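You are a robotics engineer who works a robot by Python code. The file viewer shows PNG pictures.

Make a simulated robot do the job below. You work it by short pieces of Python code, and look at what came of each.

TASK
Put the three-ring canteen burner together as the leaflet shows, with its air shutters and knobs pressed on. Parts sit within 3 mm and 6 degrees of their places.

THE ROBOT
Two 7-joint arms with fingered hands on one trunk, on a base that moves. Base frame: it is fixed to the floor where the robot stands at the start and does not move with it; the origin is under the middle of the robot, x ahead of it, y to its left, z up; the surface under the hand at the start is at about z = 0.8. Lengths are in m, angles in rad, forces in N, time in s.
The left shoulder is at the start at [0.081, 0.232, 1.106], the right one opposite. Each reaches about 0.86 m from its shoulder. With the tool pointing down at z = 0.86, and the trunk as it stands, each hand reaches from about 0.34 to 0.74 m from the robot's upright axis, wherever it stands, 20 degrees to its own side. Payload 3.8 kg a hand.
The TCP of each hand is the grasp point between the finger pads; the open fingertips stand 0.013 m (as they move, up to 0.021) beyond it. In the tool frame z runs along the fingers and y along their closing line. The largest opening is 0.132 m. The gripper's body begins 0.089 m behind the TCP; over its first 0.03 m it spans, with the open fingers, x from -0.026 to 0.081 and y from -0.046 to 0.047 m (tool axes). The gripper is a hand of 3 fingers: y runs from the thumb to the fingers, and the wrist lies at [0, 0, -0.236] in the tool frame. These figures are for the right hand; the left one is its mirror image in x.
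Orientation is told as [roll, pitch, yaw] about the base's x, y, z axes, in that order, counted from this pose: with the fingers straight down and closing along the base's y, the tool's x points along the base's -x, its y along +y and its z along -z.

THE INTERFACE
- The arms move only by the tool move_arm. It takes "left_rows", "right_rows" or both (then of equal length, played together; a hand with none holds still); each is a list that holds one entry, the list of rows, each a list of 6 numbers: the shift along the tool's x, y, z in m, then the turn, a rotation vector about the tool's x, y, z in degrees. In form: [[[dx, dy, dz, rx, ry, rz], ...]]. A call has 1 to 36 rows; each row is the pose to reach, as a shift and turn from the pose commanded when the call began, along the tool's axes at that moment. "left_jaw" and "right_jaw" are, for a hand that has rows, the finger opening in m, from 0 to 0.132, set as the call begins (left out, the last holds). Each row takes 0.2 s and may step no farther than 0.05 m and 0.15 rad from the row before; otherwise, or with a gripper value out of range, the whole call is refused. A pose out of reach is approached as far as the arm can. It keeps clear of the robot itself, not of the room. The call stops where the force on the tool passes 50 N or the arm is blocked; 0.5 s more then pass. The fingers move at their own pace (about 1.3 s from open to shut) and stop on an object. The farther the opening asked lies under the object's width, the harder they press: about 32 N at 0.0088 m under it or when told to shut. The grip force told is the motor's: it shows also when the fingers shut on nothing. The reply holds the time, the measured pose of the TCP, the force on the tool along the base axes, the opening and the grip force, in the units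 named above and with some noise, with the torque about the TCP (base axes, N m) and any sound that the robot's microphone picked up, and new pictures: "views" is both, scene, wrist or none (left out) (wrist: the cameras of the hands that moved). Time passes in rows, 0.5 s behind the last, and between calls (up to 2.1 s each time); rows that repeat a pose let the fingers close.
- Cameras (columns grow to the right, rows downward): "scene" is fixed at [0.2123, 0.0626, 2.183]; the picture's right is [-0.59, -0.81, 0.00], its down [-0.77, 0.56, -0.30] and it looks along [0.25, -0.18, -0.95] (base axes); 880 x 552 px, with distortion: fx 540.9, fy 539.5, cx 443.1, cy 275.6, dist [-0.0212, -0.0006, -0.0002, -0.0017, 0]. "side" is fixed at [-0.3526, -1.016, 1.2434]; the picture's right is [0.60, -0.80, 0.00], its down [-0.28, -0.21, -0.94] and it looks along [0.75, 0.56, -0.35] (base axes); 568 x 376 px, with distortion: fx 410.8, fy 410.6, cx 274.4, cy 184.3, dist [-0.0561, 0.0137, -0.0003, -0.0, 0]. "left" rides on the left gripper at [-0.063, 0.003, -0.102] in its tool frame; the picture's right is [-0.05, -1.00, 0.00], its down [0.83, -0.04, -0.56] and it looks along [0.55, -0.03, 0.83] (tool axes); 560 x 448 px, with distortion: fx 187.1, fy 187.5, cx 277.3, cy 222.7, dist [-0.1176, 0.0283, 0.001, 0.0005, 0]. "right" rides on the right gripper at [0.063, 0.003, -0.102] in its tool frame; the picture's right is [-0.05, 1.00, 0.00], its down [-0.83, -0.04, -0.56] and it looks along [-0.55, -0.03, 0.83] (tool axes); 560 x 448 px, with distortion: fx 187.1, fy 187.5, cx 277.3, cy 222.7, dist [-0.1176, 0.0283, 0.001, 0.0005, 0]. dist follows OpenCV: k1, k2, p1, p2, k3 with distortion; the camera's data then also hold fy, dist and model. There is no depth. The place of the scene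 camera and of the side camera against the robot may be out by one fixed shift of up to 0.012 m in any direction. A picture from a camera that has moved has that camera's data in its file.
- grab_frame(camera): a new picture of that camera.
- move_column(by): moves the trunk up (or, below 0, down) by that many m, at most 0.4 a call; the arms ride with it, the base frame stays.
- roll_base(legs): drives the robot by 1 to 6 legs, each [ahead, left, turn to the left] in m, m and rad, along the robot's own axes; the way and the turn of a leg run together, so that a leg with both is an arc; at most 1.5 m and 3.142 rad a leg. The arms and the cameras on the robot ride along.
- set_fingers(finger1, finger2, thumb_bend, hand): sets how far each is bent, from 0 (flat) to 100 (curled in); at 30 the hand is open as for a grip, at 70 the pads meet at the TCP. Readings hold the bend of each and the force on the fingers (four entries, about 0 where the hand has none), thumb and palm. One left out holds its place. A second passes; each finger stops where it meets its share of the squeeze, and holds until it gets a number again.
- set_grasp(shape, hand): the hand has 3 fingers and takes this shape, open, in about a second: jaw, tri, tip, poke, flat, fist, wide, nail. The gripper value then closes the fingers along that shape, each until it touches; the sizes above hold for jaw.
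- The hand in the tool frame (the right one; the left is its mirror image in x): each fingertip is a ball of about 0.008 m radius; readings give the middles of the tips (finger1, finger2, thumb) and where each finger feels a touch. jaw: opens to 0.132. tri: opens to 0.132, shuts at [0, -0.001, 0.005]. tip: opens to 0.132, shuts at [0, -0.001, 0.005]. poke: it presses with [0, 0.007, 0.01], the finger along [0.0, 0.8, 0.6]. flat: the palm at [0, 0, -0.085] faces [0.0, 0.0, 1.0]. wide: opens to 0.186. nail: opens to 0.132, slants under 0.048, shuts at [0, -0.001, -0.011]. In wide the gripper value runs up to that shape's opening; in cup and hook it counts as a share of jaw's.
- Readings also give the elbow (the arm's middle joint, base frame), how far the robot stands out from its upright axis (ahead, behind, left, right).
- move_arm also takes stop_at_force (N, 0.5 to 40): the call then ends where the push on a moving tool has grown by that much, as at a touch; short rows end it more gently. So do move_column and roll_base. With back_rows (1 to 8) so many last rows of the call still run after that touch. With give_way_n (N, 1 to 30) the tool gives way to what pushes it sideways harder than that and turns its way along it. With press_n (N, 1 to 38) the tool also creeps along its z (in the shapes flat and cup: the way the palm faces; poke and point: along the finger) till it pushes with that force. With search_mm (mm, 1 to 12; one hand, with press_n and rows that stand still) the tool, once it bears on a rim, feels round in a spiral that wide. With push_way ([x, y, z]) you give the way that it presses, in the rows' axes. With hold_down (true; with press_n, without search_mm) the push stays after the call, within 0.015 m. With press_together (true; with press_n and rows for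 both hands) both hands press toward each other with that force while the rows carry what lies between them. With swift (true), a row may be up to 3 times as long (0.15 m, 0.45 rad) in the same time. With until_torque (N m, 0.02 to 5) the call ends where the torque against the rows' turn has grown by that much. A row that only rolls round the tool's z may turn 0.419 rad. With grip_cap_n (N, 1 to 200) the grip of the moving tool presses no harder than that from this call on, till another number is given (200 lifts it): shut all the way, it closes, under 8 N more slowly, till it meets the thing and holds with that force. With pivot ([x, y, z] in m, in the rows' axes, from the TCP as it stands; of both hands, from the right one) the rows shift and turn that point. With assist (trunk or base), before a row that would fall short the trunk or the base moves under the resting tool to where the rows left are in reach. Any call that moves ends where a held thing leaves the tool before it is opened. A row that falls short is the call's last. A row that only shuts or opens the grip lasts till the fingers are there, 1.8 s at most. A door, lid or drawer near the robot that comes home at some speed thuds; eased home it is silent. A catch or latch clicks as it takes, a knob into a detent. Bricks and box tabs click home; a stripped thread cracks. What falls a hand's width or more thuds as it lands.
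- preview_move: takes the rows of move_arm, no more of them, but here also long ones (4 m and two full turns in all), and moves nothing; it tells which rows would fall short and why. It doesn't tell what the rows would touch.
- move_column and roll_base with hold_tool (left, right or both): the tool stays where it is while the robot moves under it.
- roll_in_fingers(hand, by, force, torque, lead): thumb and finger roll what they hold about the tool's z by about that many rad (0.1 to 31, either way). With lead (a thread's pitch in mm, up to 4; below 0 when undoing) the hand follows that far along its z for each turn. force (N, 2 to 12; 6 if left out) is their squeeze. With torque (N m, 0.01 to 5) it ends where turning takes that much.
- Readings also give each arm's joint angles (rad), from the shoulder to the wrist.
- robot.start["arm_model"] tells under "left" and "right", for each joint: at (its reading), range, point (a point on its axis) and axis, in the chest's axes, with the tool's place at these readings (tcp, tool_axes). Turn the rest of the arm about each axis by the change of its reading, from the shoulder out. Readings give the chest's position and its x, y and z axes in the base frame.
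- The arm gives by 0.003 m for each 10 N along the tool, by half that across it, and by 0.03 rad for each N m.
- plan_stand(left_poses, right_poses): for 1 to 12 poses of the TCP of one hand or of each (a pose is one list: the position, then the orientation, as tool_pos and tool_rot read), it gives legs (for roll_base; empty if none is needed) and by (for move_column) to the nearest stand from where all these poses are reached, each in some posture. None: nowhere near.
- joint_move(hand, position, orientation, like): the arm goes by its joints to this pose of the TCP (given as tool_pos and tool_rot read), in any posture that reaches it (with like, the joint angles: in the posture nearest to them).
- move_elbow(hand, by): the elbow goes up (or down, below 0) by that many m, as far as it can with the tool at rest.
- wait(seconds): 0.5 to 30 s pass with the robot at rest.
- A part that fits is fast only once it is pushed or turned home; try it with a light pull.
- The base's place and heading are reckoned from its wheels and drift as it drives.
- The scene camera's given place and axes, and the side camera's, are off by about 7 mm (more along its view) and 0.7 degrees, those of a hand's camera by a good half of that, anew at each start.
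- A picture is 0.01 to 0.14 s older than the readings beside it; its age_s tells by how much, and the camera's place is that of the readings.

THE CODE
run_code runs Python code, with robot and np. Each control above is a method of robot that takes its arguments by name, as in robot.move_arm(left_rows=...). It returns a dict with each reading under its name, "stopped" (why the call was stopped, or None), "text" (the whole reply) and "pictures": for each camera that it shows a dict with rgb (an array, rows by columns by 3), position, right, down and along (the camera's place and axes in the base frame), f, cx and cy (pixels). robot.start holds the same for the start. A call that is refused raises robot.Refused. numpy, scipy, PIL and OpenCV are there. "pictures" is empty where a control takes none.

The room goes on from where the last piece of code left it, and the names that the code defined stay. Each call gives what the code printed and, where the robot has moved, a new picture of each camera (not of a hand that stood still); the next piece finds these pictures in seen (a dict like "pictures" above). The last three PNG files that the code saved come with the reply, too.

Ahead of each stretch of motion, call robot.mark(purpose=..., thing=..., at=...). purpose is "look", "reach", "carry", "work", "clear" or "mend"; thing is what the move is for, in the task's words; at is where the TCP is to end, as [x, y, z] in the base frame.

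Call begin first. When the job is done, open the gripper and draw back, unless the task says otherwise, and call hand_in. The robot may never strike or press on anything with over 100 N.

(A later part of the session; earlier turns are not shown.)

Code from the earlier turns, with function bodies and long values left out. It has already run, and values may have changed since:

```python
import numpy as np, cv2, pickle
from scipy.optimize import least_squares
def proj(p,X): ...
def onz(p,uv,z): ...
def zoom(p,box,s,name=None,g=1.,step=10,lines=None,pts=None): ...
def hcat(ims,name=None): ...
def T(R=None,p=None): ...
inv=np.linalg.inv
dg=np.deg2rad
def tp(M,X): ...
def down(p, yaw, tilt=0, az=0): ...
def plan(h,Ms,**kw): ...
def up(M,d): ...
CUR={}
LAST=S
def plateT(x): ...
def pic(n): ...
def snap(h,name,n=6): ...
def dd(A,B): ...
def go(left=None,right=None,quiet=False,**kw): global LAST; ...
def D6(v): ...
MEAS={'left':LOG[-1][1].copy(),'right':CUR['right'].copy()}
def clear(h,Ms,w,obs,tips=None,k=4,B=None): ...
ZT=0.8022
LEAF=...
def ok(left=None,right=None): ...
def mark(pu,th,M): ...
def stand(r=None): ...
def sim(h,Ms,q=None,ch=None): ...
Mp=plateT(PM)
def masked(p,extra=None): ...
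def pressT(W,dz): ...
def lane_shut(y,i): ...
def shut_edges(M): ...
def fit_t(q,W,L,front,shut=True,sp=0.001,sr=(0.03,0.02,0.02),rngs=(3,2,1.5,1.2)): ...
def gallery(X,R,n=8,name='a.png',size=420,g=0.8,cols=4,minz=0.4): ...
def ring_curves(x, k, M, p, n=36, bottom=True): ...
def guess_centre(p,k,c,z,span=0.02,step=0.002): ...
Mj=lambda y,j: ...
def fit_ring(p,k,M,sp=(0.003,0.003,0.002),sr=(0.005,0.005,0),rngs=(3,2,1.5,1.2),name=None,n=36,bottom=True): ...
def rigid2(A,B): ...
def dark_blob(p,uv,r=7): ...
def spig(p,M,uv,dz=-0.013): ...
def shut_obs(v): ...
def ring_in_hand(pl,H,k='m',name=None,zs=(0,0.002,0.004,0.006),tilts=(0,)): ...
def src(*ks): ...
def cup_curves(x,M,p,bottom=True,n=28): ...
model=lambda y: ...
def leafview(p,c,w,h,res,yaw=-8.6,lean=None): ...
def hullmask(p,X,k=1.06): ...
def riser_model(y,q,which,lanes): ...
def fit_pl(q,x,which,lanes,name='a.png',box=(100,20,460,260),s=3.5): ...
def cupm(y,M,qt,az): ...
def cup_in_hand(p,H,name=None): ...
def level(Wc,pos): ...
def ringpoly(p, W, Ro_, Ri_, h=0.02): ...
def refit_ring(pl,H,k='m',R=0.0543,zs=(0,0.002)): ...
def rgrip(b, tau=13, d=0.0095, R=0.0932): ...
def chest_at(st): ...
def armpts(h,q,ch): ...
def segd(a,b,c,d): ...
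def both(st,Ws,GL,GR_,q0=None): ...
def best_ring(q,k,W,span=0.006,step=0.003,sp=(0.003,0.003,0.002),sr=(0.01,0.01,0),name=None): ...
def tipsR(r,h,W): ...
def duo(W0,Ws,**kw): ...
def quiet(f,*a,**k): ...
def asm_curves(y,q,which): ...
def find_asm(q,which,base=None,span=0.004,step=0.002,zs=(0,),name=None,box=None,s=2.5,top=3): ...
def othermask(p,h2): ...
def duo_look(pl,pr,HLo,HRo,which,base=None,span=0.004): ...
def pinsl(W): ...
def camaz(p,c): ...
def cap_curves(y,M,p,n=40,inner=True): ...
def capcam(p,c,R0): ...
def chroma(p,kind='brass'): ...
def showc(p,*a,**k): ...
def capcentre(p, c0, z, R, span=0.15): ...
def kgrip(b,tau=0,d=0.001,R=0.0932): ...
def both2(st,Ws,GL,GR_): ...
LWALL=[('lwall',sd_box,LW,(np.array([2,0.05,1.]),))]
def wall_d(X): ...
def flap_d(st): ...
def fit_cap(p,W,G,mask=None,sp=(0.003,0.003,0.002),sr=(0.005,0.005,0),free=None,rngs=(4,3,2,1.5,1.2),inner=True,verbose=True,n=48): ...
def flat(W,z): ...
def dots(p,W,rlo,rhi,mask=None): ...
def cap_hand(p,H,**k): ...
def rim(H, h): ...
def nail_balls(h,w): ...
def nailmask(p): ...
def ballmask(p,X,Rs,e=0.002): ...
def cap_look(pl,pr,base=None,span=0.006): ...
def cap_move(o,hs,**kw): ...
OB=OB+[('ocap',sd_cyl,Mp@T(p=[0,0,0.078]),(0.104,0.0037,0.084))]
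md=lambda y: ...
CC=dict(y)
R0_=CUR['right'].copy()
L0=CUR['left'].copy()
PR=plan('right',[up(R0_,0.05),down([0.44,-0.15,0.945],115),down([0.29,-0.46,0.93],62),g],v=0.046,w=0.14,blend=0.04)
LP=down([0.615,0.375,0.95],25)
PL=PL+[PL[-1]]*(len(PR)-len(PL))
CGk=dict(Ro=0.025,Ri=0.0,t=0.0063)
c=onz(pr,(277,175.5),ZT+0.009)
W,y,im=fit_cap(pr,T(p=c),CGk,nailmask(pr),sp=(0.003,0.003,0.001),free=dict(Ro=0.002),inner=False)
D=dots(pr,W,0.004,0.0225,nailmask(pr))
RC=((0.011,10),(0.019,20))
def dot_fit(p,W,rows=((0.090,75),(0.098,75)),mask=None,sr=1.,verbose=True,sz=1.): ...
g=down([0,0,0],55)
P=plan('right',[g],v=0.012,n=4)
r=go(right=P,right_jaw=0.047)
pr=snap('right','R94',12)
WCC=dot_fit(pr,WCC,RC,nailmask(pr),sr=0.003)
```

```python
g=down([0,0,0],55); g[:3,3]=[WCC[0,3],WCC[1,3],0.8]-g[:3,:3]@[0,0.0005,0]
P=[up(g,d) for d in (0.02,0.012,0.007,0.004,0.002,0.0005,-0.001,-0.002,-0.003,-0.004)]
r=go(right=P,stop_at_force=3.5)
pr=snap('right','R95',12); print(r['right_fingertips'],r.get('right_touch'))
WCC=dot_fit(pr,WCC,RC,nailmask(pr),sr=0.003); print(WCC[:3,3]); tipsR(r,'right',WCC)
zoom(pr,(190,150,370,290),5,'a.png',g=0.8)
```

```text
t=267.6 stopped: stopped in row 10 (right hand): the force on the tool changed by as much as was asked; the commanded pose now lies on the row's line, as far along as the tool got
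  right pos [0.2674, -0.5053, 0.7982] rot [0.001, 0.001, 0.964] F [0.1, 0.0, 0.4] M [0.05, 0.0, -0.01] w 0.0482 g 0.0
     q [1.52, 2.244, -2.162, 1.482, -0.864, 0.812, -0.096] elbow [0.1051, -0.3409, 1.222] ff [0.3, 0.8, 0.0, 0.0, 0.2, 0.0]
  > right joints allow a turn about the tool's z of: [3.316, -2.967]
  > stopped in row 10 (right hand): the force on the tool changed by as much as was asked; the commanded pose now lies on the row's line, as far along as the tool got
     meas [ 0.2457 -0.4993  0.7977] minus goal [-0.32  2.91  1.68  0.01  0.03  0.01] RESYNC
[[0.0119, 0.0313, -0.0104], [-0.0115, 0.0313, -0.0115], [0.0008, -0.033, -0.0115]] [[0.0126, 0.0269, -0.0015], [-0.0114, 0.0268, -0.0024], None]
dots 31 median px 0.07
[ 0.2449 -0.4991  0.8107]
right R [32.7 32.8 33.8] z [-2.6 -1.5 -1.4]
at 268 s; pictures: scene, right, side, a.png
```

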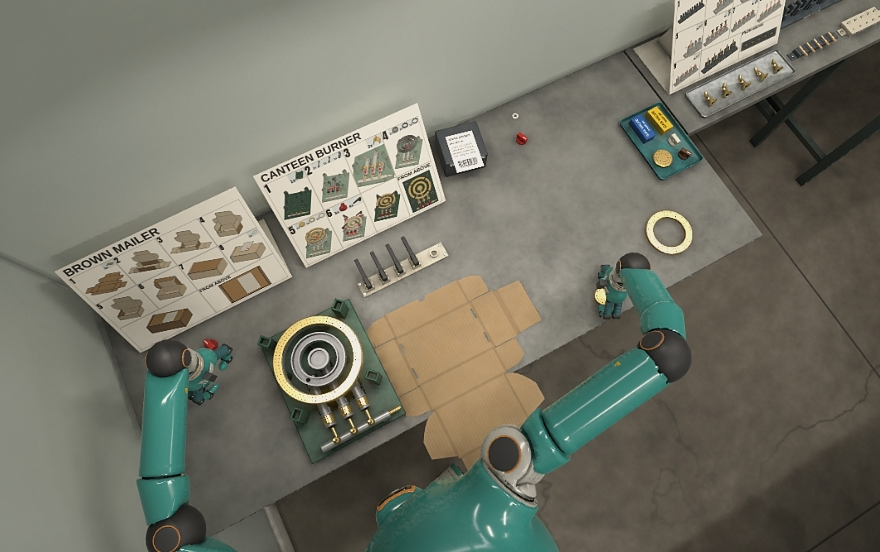

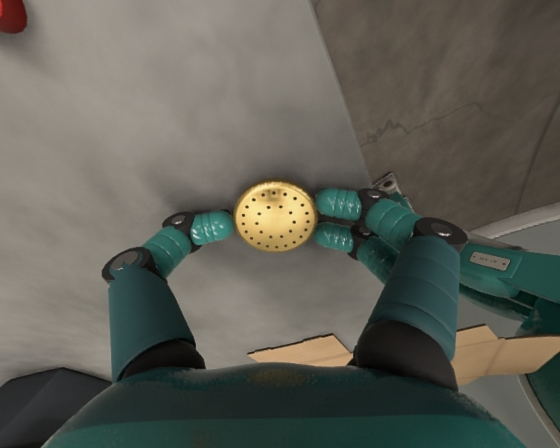

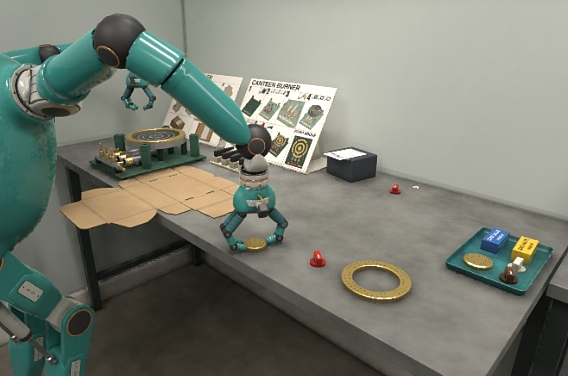

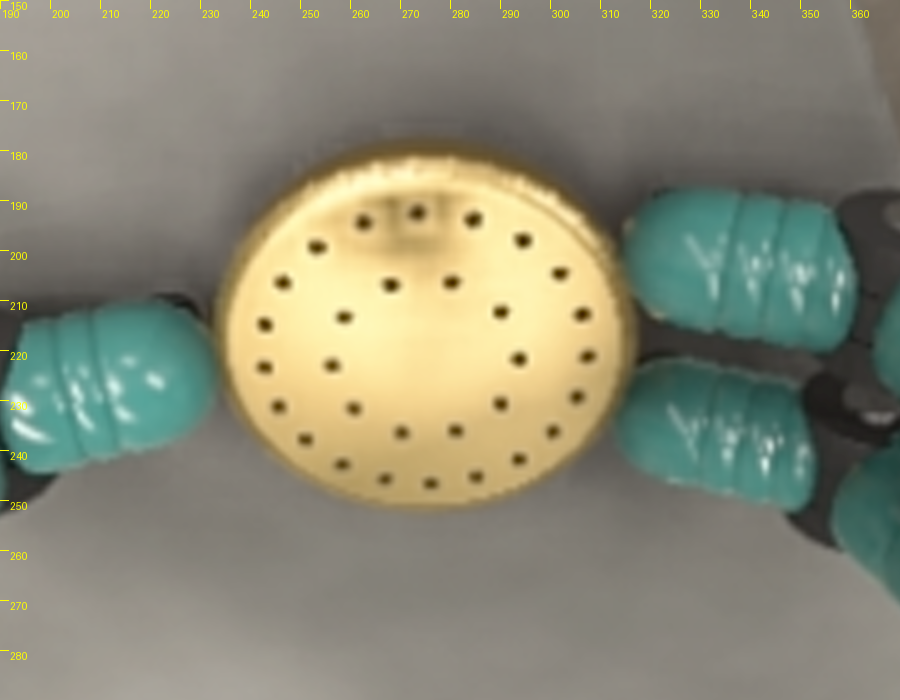

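```python
r=go(right=[CUR['right']]*3,right_jaw=0.0,grip_cap_n=8,press_n=3)
pr=snap('right','R96',12); print(r['right_fingertips'],r.get('right_touch'))
WCC=dot_fit(pr,WCC,RC,nailmask(pr),sr=0.01); print(WCC[:3,3]); tipsR(r,'right',WCC); HCc=inv(CUR['right'])@WCC
```

```text
t=268.9 stopped: None
  right pos [0.2676, -0.5056, 0.7978] rot [0.001, 0.001, 0.964] F [-0.6, 0.4, 2.5] M [0.05, 0.06, 0.02] w 0.0416 g 8.1
     q [1.522, 2.241, -2.164, 1.48, -0.86, 0.812, -0.098] elbow [0.1059, -0.3427, 1.2264] ff [5.1, 5.1, 0.0, 0.1, 7.7, 0.0]
  > right joints allow a turn about the tool's z of: [3.316, -2.967]
     meas [ 0.2459 -0.4996  0.7973] minus goal [ 0.2  -0.31 -0.35 -0.    0.   -0.01] RESYNC
[[0.0124, 0.029, -0.0107], [-0.0119, 0.0295, -0.0108], [-0.0003, -0.0306, -0.0119]] [[0.0105, 0.0227, -0.0093], [-0.0085, 0.0243, -0.0094], [-0.0012, -0.0251, -0.0117]]
dots 29 median px 0.06
[ 0.2457 -0.4997  0.8107]
right R [31.3 31.7 30.8] z [-2.8 -2.7 -1.3]
at 269 s; pictures: scene, right, side
```

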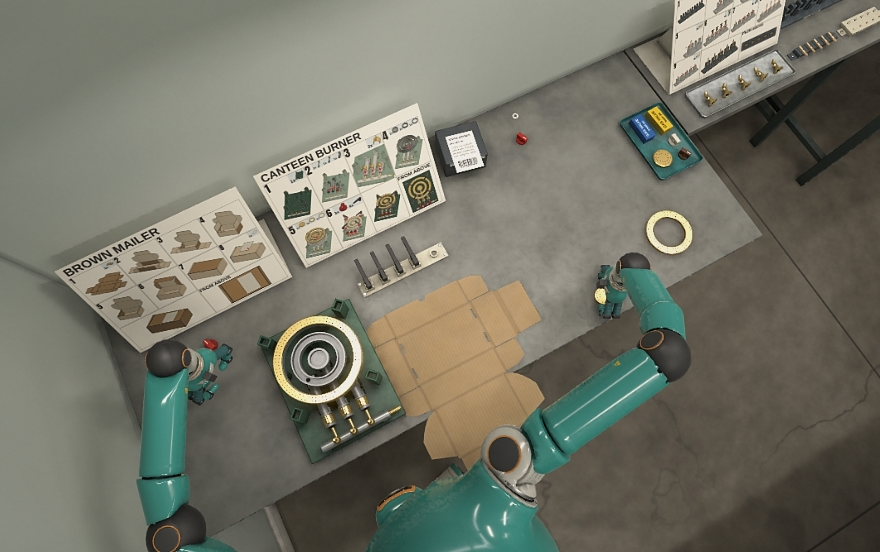

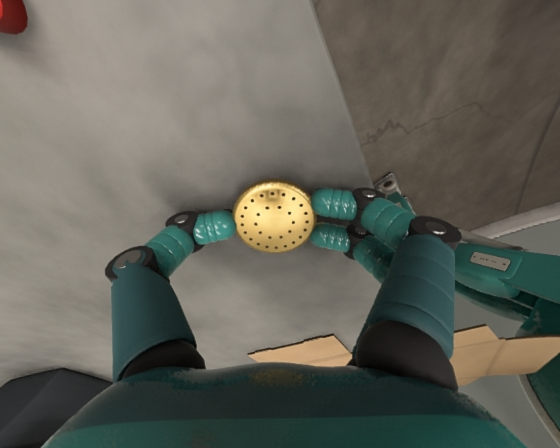

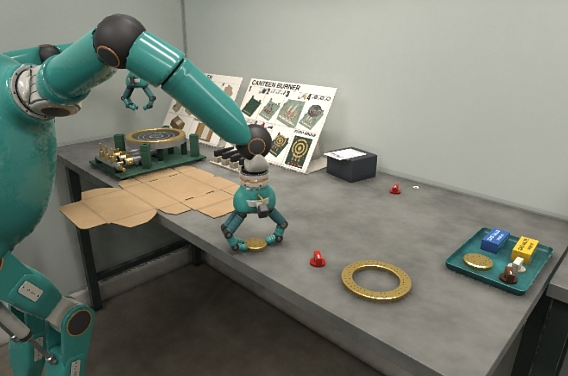

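```python
R0_=CUR['right'].copy()
mark('carry','centre brass cap',tp(Mp,[0,0,0.07]))
r=go(right=[up(R0_,d) for d in (0.004,0.012,0.02)])
pr=snap('right','R97',12); print(r['right_fingertips'],r.get('right_touch'))
W=dot_fit(pr,CUR['right']@HCc,RC,nailmask(pr),sr=0.1); tipsR(r,'right',W); H_=inv(CUR['right'])@W; print(dd(H_,HCc)); HCc=H_
```

```text
t=269.8 stopped: None
  right pos [0.2682, -0.5071, 0.8148] rot [0.001, 0.001, 0.965] F [-0.1, 1.1, -1.8] M [-0.03, -0.02, 0.05] w 0.0416 g 8.4
     q [1.492, 2.279, -2.091, 1.497, -0.89, 0.86, -0.079] elbow [0.0971, -0.3351, 1.2286] ff [3.9, 3.8, 0.0, 0.1, 7.5, 0.0]
  > right joints allow a turn about the tool's z of: [4.189, -2.967]
     meas [ 0.2461 -0.5013  0.8146] minus goal [ 0.22 -1.67 -2.69 -0.05  0.02  0.07] 
[[0.0124, 0.029, -0.0107], [-0.0119, 0.0295, -0.0108], [-0.0003, -0.0306, -0.0119]] [[0.0096, 0.0228, -0.0102], [-0.0091, 0.0241, -0.0106], [-0.0012, -0.0254, -0.0114]]
dots 28 median px 0.06
right R [31.4 31.7 30.7] z [-2.1 -1.9 -0.8]
[-0.05 -0.02  0.6   0.25  0.03 -0.  ]
at 270 s; pictures: scene, right, side
```

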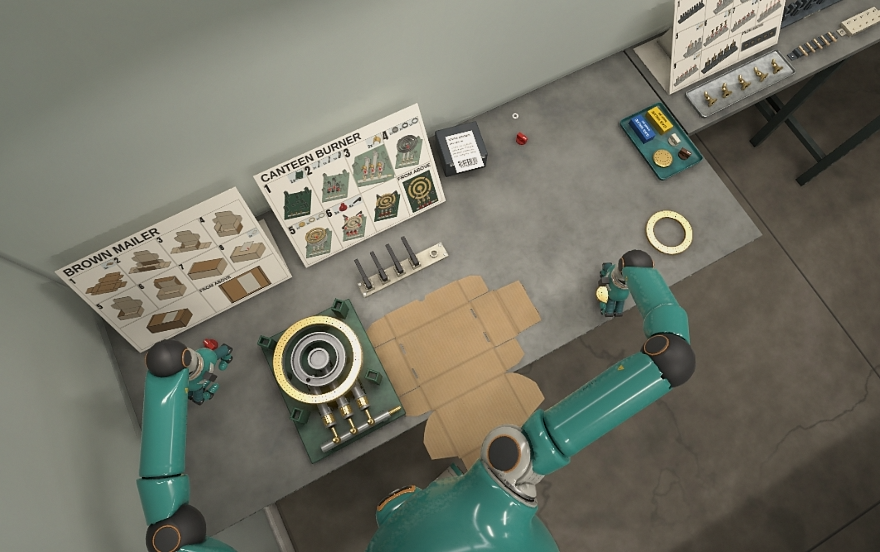

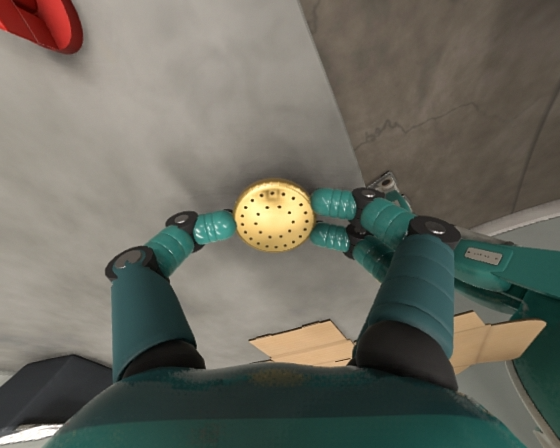

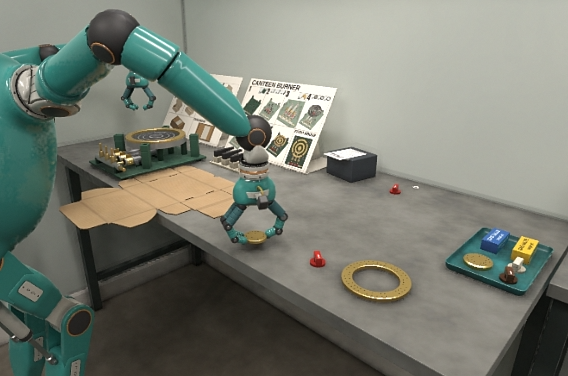

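```python
import time,inspect
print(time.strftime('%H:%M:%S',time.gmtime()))
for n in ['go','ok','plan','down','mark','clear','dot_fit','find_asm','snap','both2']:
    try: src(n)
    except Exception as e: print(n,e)
print(HCc.round(4)); print(dd(CUR['right']) if 'right' in CUR else CUR.keys())
```

```text
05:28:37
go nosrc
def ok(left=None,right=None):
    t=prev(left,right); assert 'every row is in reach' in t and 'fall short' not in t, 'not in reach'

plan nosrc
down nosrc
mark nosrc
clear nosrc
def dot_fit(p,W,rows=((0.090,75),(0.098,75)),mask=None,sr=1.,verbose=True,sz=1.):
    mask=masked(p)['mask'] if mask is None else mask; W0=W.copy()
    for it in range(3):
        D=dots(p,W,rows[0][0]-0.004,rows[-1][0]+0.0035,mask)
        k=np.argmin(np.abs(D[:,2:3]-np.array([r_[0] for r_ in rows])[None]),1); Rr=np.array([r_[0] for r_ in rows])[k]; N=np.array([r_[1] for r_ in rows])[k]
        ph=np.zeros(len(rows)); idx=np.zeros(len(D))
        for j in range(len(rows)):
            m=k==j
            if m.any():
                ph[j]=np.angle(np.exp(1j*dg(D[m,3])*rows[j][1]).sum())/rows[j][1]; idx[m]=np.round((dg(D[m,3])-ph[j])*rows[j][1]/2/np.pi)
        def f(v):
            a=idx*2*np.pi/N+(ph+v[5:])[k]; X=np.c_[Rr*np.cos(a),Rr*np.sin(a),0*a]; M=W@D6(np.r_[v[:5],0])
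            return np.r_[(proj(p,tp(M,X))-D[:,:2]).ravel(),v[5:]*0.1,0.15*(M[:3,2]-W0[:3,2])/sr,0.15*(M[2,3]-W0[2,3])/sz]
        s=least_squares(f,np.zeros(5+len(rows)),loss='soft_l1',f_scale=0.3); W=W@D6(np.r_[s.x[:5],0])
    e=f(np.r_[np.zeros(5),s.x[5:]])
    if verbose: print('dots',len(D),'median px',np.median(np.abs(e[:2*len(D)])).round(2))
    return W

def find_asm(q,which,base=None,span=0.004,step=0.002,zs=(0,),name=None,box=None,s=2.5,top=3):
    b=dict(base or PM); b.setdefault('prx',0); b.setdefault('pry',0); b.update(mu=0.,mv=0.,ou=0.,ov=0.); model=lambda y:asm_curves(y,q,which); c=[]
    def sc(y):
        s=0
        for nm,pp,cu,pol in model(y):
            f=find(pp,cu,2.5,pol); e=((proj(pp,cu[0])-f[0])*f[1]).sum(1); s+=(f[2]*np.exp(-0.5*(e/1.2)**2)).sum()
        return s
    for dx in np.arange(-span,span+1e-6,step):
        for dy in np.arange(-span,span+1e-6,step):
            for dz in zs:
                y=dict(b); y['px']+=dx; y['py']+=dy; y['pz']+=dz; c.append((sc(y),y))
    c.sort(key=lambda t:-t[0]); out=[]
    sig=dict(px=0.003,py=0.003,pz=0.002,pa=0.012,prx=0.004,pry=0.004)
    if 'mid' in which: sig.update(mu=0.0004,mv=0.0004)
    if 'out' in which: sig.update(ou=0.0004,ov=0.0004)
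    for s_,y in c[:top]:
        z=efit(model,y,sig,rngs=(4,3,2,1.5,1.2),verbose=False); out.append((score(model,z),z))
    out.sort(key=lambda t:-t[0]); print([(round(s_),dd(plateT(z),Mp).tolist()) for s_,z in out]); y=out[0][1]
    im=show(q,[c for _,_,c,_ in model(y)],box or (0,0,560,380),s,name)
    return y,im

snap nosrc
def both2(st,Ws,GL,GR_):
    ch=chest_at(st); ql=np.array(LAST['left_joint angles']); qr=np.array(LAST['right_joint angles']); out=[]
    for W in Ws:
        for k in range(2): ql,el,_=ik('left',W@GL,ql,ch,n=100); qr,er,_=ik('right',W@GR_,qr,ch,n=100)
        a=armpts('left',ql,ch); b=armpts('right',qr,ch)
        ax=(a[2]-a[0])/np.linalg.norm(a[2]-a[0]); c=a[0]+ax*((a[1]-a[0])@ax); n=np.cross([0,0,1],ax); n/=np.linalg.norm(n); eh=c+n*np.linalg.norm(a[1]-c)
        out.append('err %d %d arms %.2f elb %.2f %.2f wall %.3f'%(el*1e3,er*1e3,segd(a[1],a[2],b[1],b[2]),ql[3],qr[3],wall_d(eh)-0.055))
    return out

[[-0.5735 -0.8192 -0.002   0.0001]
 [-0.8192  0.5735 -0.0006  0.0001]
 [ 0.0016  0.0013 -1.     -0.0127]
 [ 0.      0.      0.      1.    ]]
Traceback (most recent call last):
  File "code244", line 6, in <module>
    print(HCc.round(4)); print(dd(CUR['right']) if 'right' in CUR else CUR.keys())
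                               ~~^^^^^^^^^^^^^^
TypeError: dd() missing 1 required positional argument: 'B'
at 270 s; pictures: none, as the robot has not moved
```

```python
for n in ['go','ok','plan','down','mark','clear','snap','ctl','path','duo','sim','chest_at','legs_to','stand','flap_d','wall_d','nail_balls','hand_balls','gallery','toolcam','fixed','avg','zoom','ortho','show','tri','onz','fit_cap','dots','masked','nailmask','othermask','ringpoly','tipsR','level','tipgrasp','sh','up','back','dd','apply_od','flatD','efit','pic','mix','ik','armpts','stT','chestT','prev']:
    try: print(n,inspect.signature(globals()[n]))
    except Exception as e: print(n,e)
print(CUR['right'].round(4)); print(MEAS['right'].round(4)); print(stand())
print({k:v for k,v in LAST.items() if k not in('text','pictures')})
```

```text
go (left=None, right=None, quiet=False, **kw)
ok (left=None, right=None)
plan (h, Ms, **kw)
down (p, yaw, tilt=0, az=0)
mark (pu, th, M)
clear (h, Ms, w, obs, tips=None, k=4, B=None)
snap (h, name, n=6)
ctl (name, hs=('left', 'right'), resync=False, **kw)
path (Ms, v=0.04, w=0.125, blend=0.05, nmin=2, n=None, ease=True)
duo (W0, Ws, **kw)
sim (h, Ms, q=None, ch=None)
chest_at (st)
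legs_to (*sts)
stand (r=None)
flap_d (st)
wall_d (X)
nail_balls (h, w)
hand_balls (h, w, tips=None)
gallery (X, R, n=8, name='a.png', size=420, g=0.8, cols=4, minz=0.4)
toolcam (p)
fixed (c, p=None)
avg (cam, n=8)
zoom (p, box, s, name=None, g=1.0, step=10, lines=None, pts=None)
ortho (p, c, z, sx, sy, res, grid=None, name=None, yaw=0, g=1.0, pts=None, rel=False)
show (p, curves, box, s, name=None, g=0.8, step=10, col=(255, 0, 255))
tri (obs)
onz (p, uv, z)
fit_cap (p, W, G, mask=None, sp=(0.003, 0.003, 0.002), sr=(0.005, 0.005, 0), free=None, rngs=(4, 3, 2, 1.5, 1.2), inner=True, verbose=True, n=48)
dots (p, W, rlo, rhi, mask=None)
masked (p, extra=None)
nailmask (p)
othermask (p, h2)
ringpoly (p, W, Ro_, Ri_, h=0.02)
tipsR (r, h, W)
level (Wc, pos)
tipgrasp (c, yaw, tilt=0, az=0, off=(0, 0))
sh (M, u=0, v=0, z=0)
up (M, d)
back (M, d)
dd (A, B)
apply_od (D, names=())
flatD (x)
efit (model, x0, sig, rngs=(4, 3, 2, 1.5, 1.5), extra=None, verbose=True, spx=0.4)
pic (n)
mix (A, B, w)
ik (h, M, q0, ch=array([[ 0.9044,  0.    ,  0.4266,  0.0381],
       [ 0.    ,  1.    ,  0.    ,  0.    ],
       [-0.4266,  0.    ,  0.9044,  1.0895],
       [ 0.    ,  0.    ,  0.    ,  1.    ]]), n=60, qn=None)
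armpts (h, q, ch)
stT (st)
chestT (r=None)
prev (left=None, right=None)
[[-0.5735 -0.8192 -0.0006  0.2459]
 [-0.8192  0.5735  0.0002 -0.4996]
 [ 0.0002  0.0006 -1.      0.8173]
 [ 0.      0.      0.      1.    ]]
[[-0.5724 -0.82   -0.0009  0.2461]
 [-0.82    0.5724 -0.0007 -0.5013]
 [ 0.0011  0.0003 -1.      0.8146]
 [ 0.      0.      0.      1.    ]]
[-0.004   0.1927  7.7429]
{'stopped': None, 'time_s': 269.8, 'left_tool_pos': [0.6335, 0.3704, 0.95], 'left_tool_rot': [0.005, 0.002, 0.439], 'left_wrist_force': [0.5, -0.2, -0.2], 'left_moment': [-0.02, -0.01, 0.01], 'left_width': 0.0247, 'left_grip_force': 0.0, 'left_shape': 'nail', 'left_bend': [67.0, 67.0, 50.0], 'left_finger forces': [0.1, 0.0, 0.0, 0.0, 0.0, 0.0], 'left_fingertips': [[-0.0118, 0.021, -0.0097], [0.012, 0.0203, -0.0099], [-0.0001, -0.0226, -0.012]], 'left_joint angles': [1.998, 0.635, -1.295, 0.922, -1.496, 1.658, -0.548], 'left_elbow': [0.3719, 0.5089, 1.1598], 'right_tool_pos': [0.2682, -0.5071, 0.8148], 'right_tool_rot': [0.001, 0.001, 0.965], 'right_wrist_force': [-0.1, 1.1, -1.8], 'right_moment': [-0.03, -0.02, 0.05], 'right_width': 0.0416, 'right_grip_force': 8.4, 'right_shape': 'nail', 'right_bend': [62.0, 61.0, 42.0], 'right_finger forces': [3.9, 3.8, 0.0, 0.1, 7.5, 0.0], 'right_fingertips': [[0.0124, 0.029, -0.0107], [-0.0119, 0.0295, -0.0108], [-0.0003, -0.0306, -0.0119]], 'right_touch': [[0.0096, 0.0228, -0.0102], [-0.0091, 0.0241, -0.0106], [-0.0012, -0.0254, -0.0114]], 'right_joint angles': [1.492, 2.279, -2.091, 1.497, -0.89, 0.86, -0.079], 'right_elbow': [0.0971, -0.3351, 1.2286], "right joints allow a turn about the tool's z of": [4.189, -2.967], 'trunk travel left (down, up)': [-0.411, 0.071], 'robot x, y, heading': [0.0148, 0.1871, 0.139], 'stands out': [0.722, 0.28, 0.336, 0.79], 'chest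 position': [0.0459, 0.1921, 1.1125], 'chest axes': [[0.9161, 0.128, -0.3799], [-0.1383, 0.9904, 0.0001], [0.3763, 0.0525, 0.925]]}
at 270 s; pictures: none, as the robot has not moved
```

```python
c0=Mp[:3,3].copy(); print(c0)
M0=CUR['right']
for psi in (55,80,100,120,140):
    H=down([c0[0],c0[1],0.916],psi)
    Ms=[down([0.262,-0.49,0.85],55),down([0.40,-0.33,0.925],55+(psi-55)*0.3),down([0.48,-0.05,0.95],55+(psi-55)*0.75),down([c0[0],c0[1]-0.01,0.945],psi),H]
    rows=plan('right',Ms)
    try:
        ok(right=rows); r='ok'
    except AssertionError: r='no'
    print(psi,len(rows),r, type(rows), np.array(rows).shape)
    try: print(sim('right',rows))
    except Exception as e: print(e)
```

```text
[0.5324 0.18   0.8164]
every row is in reach
55 23 ok <class 'list'> (23, 4, 4)
(array([ 1.81,  0.83, -1.15,  1.58, -1.57,  1.67,  1.9 ]), np.float64(0.0), array([ 0.42, -0.1 ,  1.12]))
every row is in reach
80 23 ok <class 'list'> (23, 4, 4)
(array([ 1.82,  0.83, -1.17,  1.59, -1.56,  1.66,  1.46]), np.float64(0.0), array([ 0.42, -0.1 ,  1.13]))
every row is in reach
100 23 ok <class 'list'> (23, 4, 4)
(array([ 1.83,  0.83, -1.18,  1.59, -1.55,  1.65,  1.11]), np.float64(0.0), array([ 0.42, -0.1 ,  1.13]))
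every row is in reach
120 23 ok <class 'list'> (23, 4, 4)
(array([ 1.83,  0.84, -1.19,  1.59, -1.55,  1.65,  0.76]), np.float64(0.0), array([ 0.42, -0.1 ,  1.13]))
every row is in reach
140 23 ok <class 'list'> (23, 4, 4)
(array([ 1.84,  0.84, -1.2 ,  1.59, -1.54,  1.64,  0.41]), np.float64(0.0), array([ 0.42, -0.1 ,  1.13]))
at 270 s; pictures: scene, side
```

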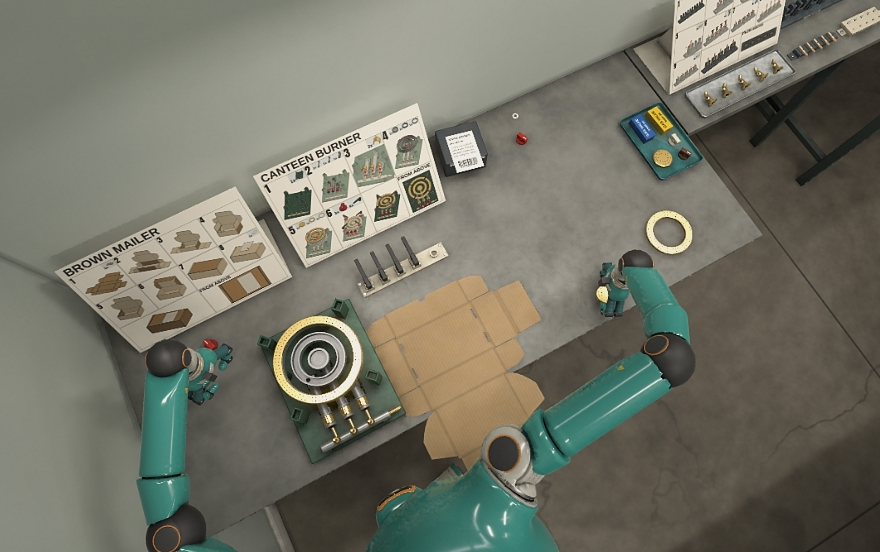

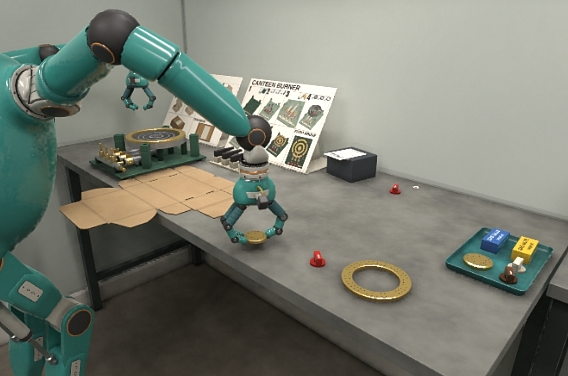

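```python
psi=55
H=down([c0[0],c0[1],0.904],psi)
Ms=[down([0.262,-0.49,0.85],55),down([0.40,-0.33,0.925],55),down([0.48,-0.05,0.95],55),down([c0[0]-0.002,c0[1]-0.015,0.945],psi),H]
rows=plan('right',Ms,v=0.035)
print(len(rows), clear('right',rows,0.042,OB,B=nail_balls('right',0.042)))
ok(right=rows)
mark('carry','centre brass cap',H)
r=go(right=rows)
print(r['right_width'],r['right_finger forces'],r['right_wrist_force'])
p=snap('right','R98'); q=snap('left','L100')
hcat([zoom(p,(130,100,430,400),2.5),zoom(q,(0,60,375,360),2.5)],'a.png')
```

```text
26 [('cup', 15.4), ('mid', 18.2), ('ocap', 30.0), ('out', 34.8)]
every row is in reach
t=275.2 stopped: None
  right pos [0.5542, 0.1749, 0.9035] rot [-0.003, -0.005, 0.963] F [-0.7, 0.1, -2.3] M [-0.03, -0.01, -0.01] w 0.0413 g 7.6
     q [1.794, 0.831, -1.178, 1.588, -1.583, 1.632, 1.892] elbow [0.4368, -0.1015, 1.1222] ff [3.7, 3.7, 0.0, 0.0, 6.9, 0.0]
  > right joints allow a turn about the tool's z of: [1.047, -4.887]
     meas [0.5348 0.1789 0.903 ] minus goal [ 2.43 -1.11 -1.02  0.15 -0.29 -0.06] 
0.0413 [3.7, 3.7, 0.0, 0.0, 6.9, 0.0] [-0.7, 0.1, -2.3]
at 275 s; pictures: scene, right, side, a.png
```

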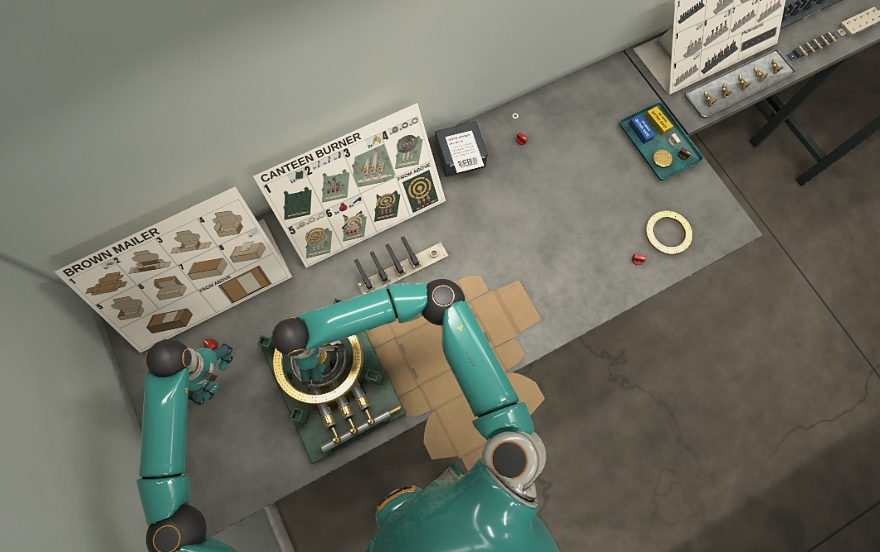

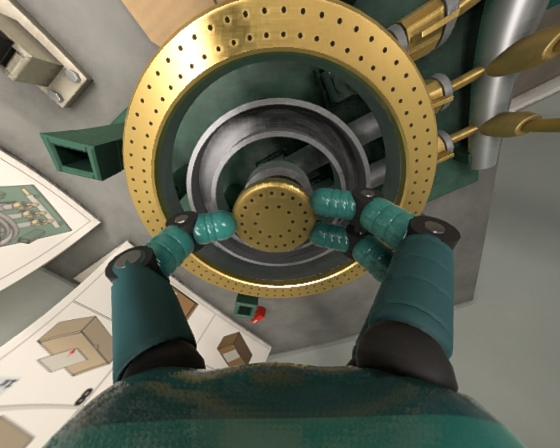

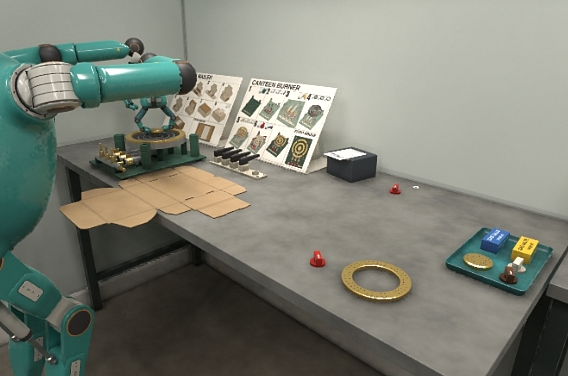

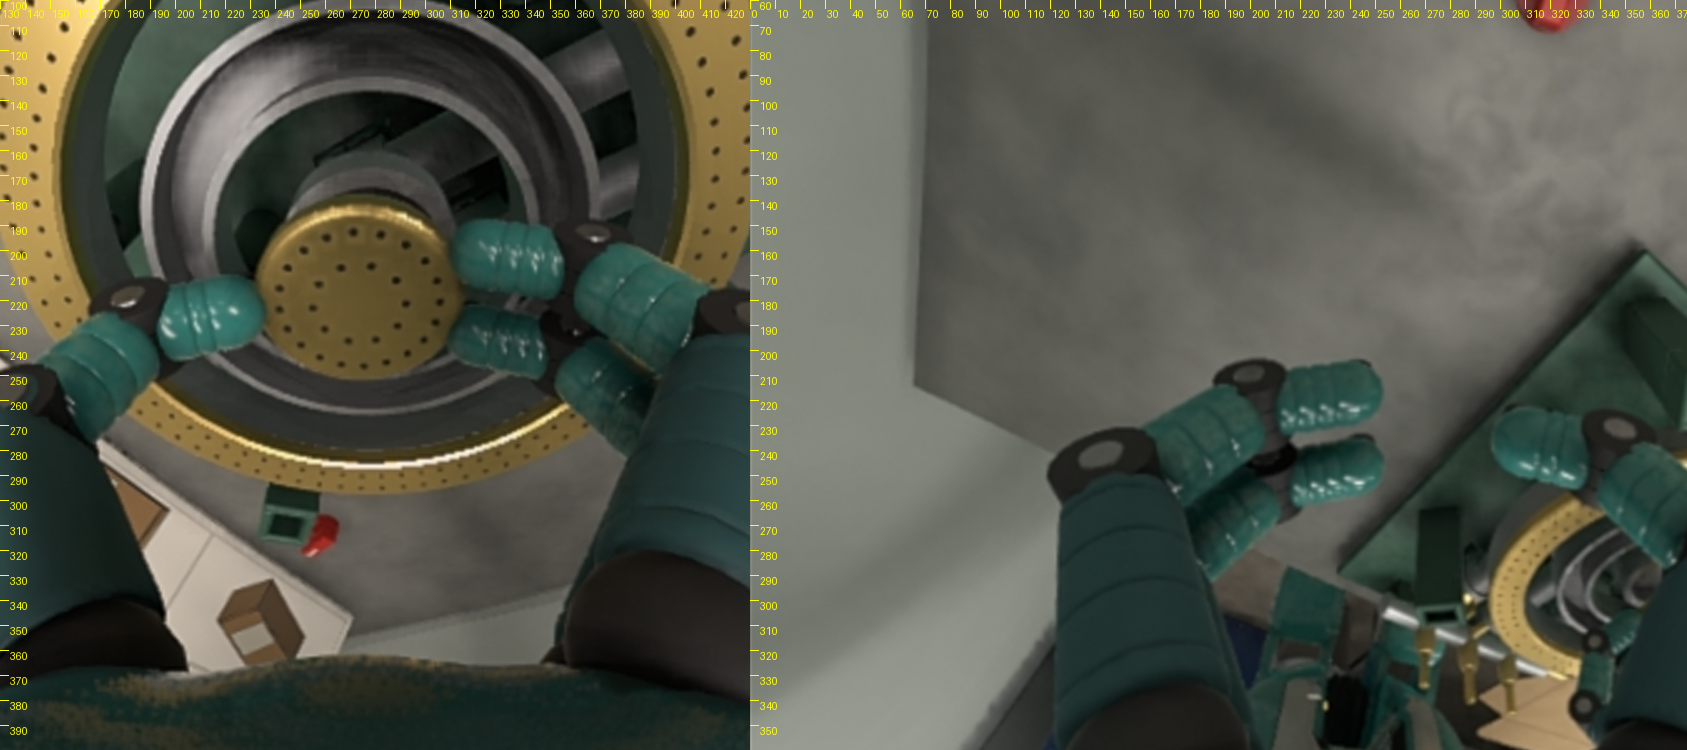

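```python
p=pic('R98')
W=MEAS['right']@HCc
m=nailmask(p); 
print(type(m), m.keys() if isinstance(m,dict) else m.shape)
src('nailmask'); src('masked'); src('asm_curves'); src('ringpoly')
```

```text
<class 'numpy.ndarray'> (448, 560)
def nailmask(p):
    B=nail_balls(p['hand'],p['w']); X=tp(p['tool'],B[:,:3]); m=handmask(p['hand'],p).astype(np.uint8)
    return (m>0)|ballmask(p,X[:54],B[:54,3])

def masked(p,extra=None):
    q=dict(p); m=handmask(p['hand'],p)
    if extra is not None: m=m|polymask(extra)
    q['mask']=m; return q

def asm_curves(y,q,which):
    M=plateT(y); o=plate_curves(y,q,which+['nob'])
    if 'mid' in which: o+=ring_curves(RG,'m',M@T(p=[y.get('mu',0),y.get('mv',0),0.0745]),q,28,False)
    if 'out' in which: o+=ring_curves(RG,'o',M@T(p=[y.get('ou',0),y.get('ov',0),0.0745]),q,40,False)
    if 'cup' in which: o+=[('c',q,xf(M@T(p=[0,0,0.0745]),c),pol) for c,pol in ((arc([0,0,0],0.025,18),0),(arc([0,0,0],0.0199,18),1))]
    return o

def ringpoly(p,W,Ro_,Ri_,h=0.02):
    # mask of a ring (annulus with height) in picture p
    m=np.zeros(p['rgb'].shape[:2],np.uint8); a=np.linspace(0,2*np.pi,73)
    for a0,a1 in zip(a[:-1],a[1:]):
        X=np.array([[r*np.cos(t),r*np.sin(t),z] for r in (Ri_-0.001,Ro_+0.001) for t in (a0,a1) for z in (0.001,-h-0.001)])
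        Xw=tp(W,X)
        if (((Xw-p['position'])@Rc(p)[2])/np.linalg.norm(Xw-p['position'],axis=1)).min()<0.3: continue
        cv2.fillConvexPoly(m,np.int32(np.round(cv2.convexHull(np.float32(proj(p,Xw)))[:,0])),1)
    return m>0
at 275 s; pictures: none, as the robot has not moved
```

```python
W0=MEAS['right']@HCc
Wc=dot_fit(p,W0,RC,m,sr=0.3,sz=0.3); print('cap',Wc[:3,3].round(4),Wc[:3,2].round(3),'vs in-hand',W0[:3,3].round(4))
Wo=dot_fit(p,Mp@T(p=[0,0,0.0817]),mask=m|ringpoly(p,Wc,0.026,0.0,0.011)); print('outer cap',Wo[:3,3].round(4),Wo[:3,2].round(3))
q=dict(p); q['mask']=m|ringpoly(p,Wc,0.026,0.0,0.011)|ringpoly(p,Wo,0.104,0.084,0.007)
y,im=find_asm(q,['mid','cup','q1','q2','q3'],span=0.002,box=(30,0,480,340),s=3,name='a.png')
Mq=plateT(y); print(Mq[:3,3].round(4),y['mu'],y['mv'],(Mq@T(p=[0,0,0.0745]))[:3,3].round(4))
```

```text
dots 26 median px 0.03
cap [0.5325 0.18   0.9163] [0.012 0.003 1.   ] vs in-hand [0.5346 0.1789 0.9157]
dots 112 median px 0.84
outer cap [0.5325 0.1803 0.8986] [ 0.049 -0.039  0.998]
[(97, [-2.58, 1.89, 0.66, -0.18, 0.24, -0.11]), (97, [-2.56, 1.87, 0.65, -0.18, 0.24, -0.11]), (96, [-2.54, 1.9, 0.66, -0.18, 0.23, -0.12])]
[0.5298 0.1819 0.8171] -2.000062258093805e-06 3.0108090344572478e-05 [0.5301 0.1822 0.8916]
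at 275 s; pictures: a.png
```

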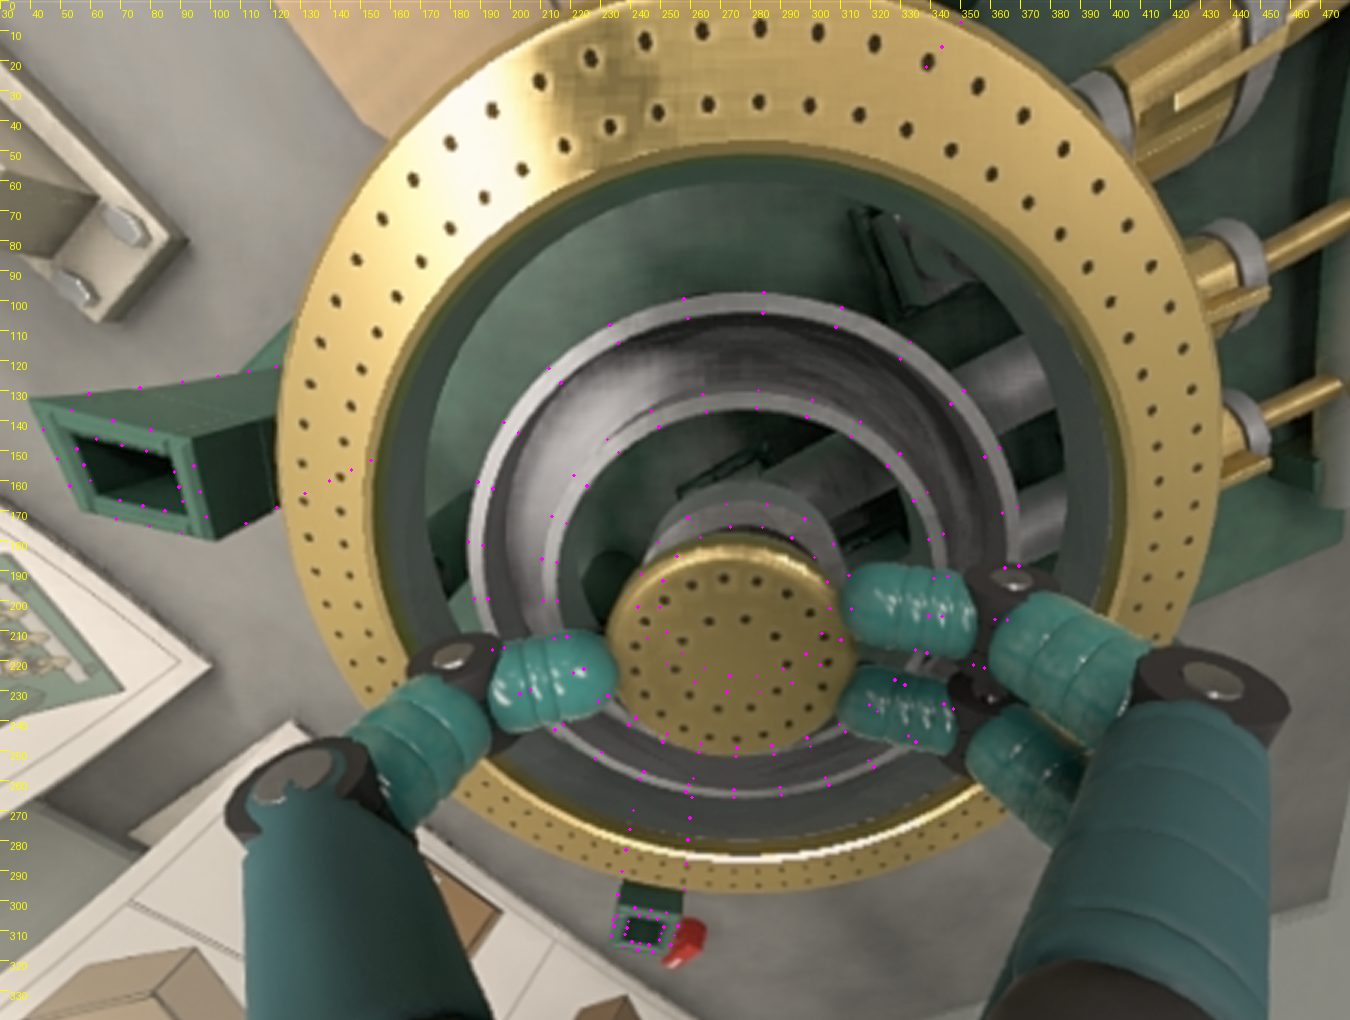

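```python
print(p['tool'][:3,3].round(4), (inv(p['tool'])@Wc)[:3,3].round(4))
Wo=dot_fit(p,Mq@T(p=[0,0,0.0817]),mask=m|ringpoly(p,Wc,0.026,0.0,0.011)); print('outer cap',Wo[:3,3].round(4),Wo[:3,2].round(3))
cb=(Mq@T(p=[0,0,0.0745]))[:3,3]; print('body - cap',((cb-Wc[:3,3])*1e3).round(2))
```

```text
[0.5324 0.18   0.904 ] [-0.     -0.0001 -0.0123]
dots 112 median px 0.08
outer cap [0.5296 0.1832 0.8986] [0.008 0.002 1.   ]
body - cap [ -2.36   2.19 -24.76]
at 275 s; pictures: none, as the robot has not moved
```

```python
G=down([0.5324-0.0023,0.180+0.0021,0.8925],55)
rows=plan('right',[G],n=4)
mark('carry','centre brass cap',down([G[0,3],G[1,3],0.886],55))
r=go(right=rows,stop_at_force=4)
def chk_c(name):
    p=snap('right',name); m=nailmask(p)
    Wc=dot_fit(p,p['tool']@HCc,RC,m,sr=0.3,sz=0.3)
    Wo=dot_fit(p,Mq@T(p=[0,0,0.0817]),mask=m|ringpoly(p,Wc,0.026,0.0,0.011))
    q=dict(p); q['mask']=m|ringpoly(p,Wc,0.026,0.0,0.011)|ringpoly(p,Wo,0.104,0.084,0.007)
    y2,im=find_asm(q,['mid','q1','q2','q3'],base=y,span=0.002,box=(130,60,430,320),s=4,name='a.png')
    M=plateT(y2); cb=(M@T(p=[0,0,0.0745]))[:3,3]
    print('tool',p['tool'][:3,3].round(4),'cap',Wc[:3,3].round(4),Wc[:3,2].round(3),'ocap',Wo[:3,3].round(4),'body-cap',((cb-Wc[:3,3])*1e3).round(2),'ocap-cap',((Wo[:3,3]-Wc[:3,3])*1e3).round(2))
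    return p,Wc,cb
p,Wc,cb=chk_c('R99')
```

```text
t=276.3 stopped: None
  right pos [0.5511, 0.177, 0.8911] rot [-0.003, -0.005, 0.963] F [0.7, 0.1, -1.6] M [0.01, -0.01, -0.01] w 0.0413 g 7.8
     q [1.778, 0.822, -1.187, 1.595, -1.599, 1.614, 1.901] elbow [0.4392, -0.1017, 1.1159] ff [3.7, 3.6, 0.0, 0.0, 6.8, 0.0]
  > right joints allow a turn about the tool's z of: [1.047, -4.887]
     meas [0.5322 0.181  0.8912] minus goal [ 2.07 -1.15 -1.26  0.06 -0.32 -0.02] 
dots 26 median px 0.03
dots 106 median px 0.08
[(107, [-2.81, 1.5, 0.44, -0.29, 0.34, -0.24]), (107, [-2.79, 1.49, 0.43, -0.29, 0.34, -0.24]), (107, [-2.79, 1.46, 0.43, -0.3, 0.32, -0.23])]
tool [0.5301 0.1821 0.8925] cap [0.5302 0.182  0.9048] [0.011 0.003 1.   ] ocap [0.5294 0.1828 0.8985] body-cap [ -0.17  -0.14 -13.46] ocap-cap [-0.79  0.73 -6.33]
at 276 s; pictures: scene, right, side, a.png
```

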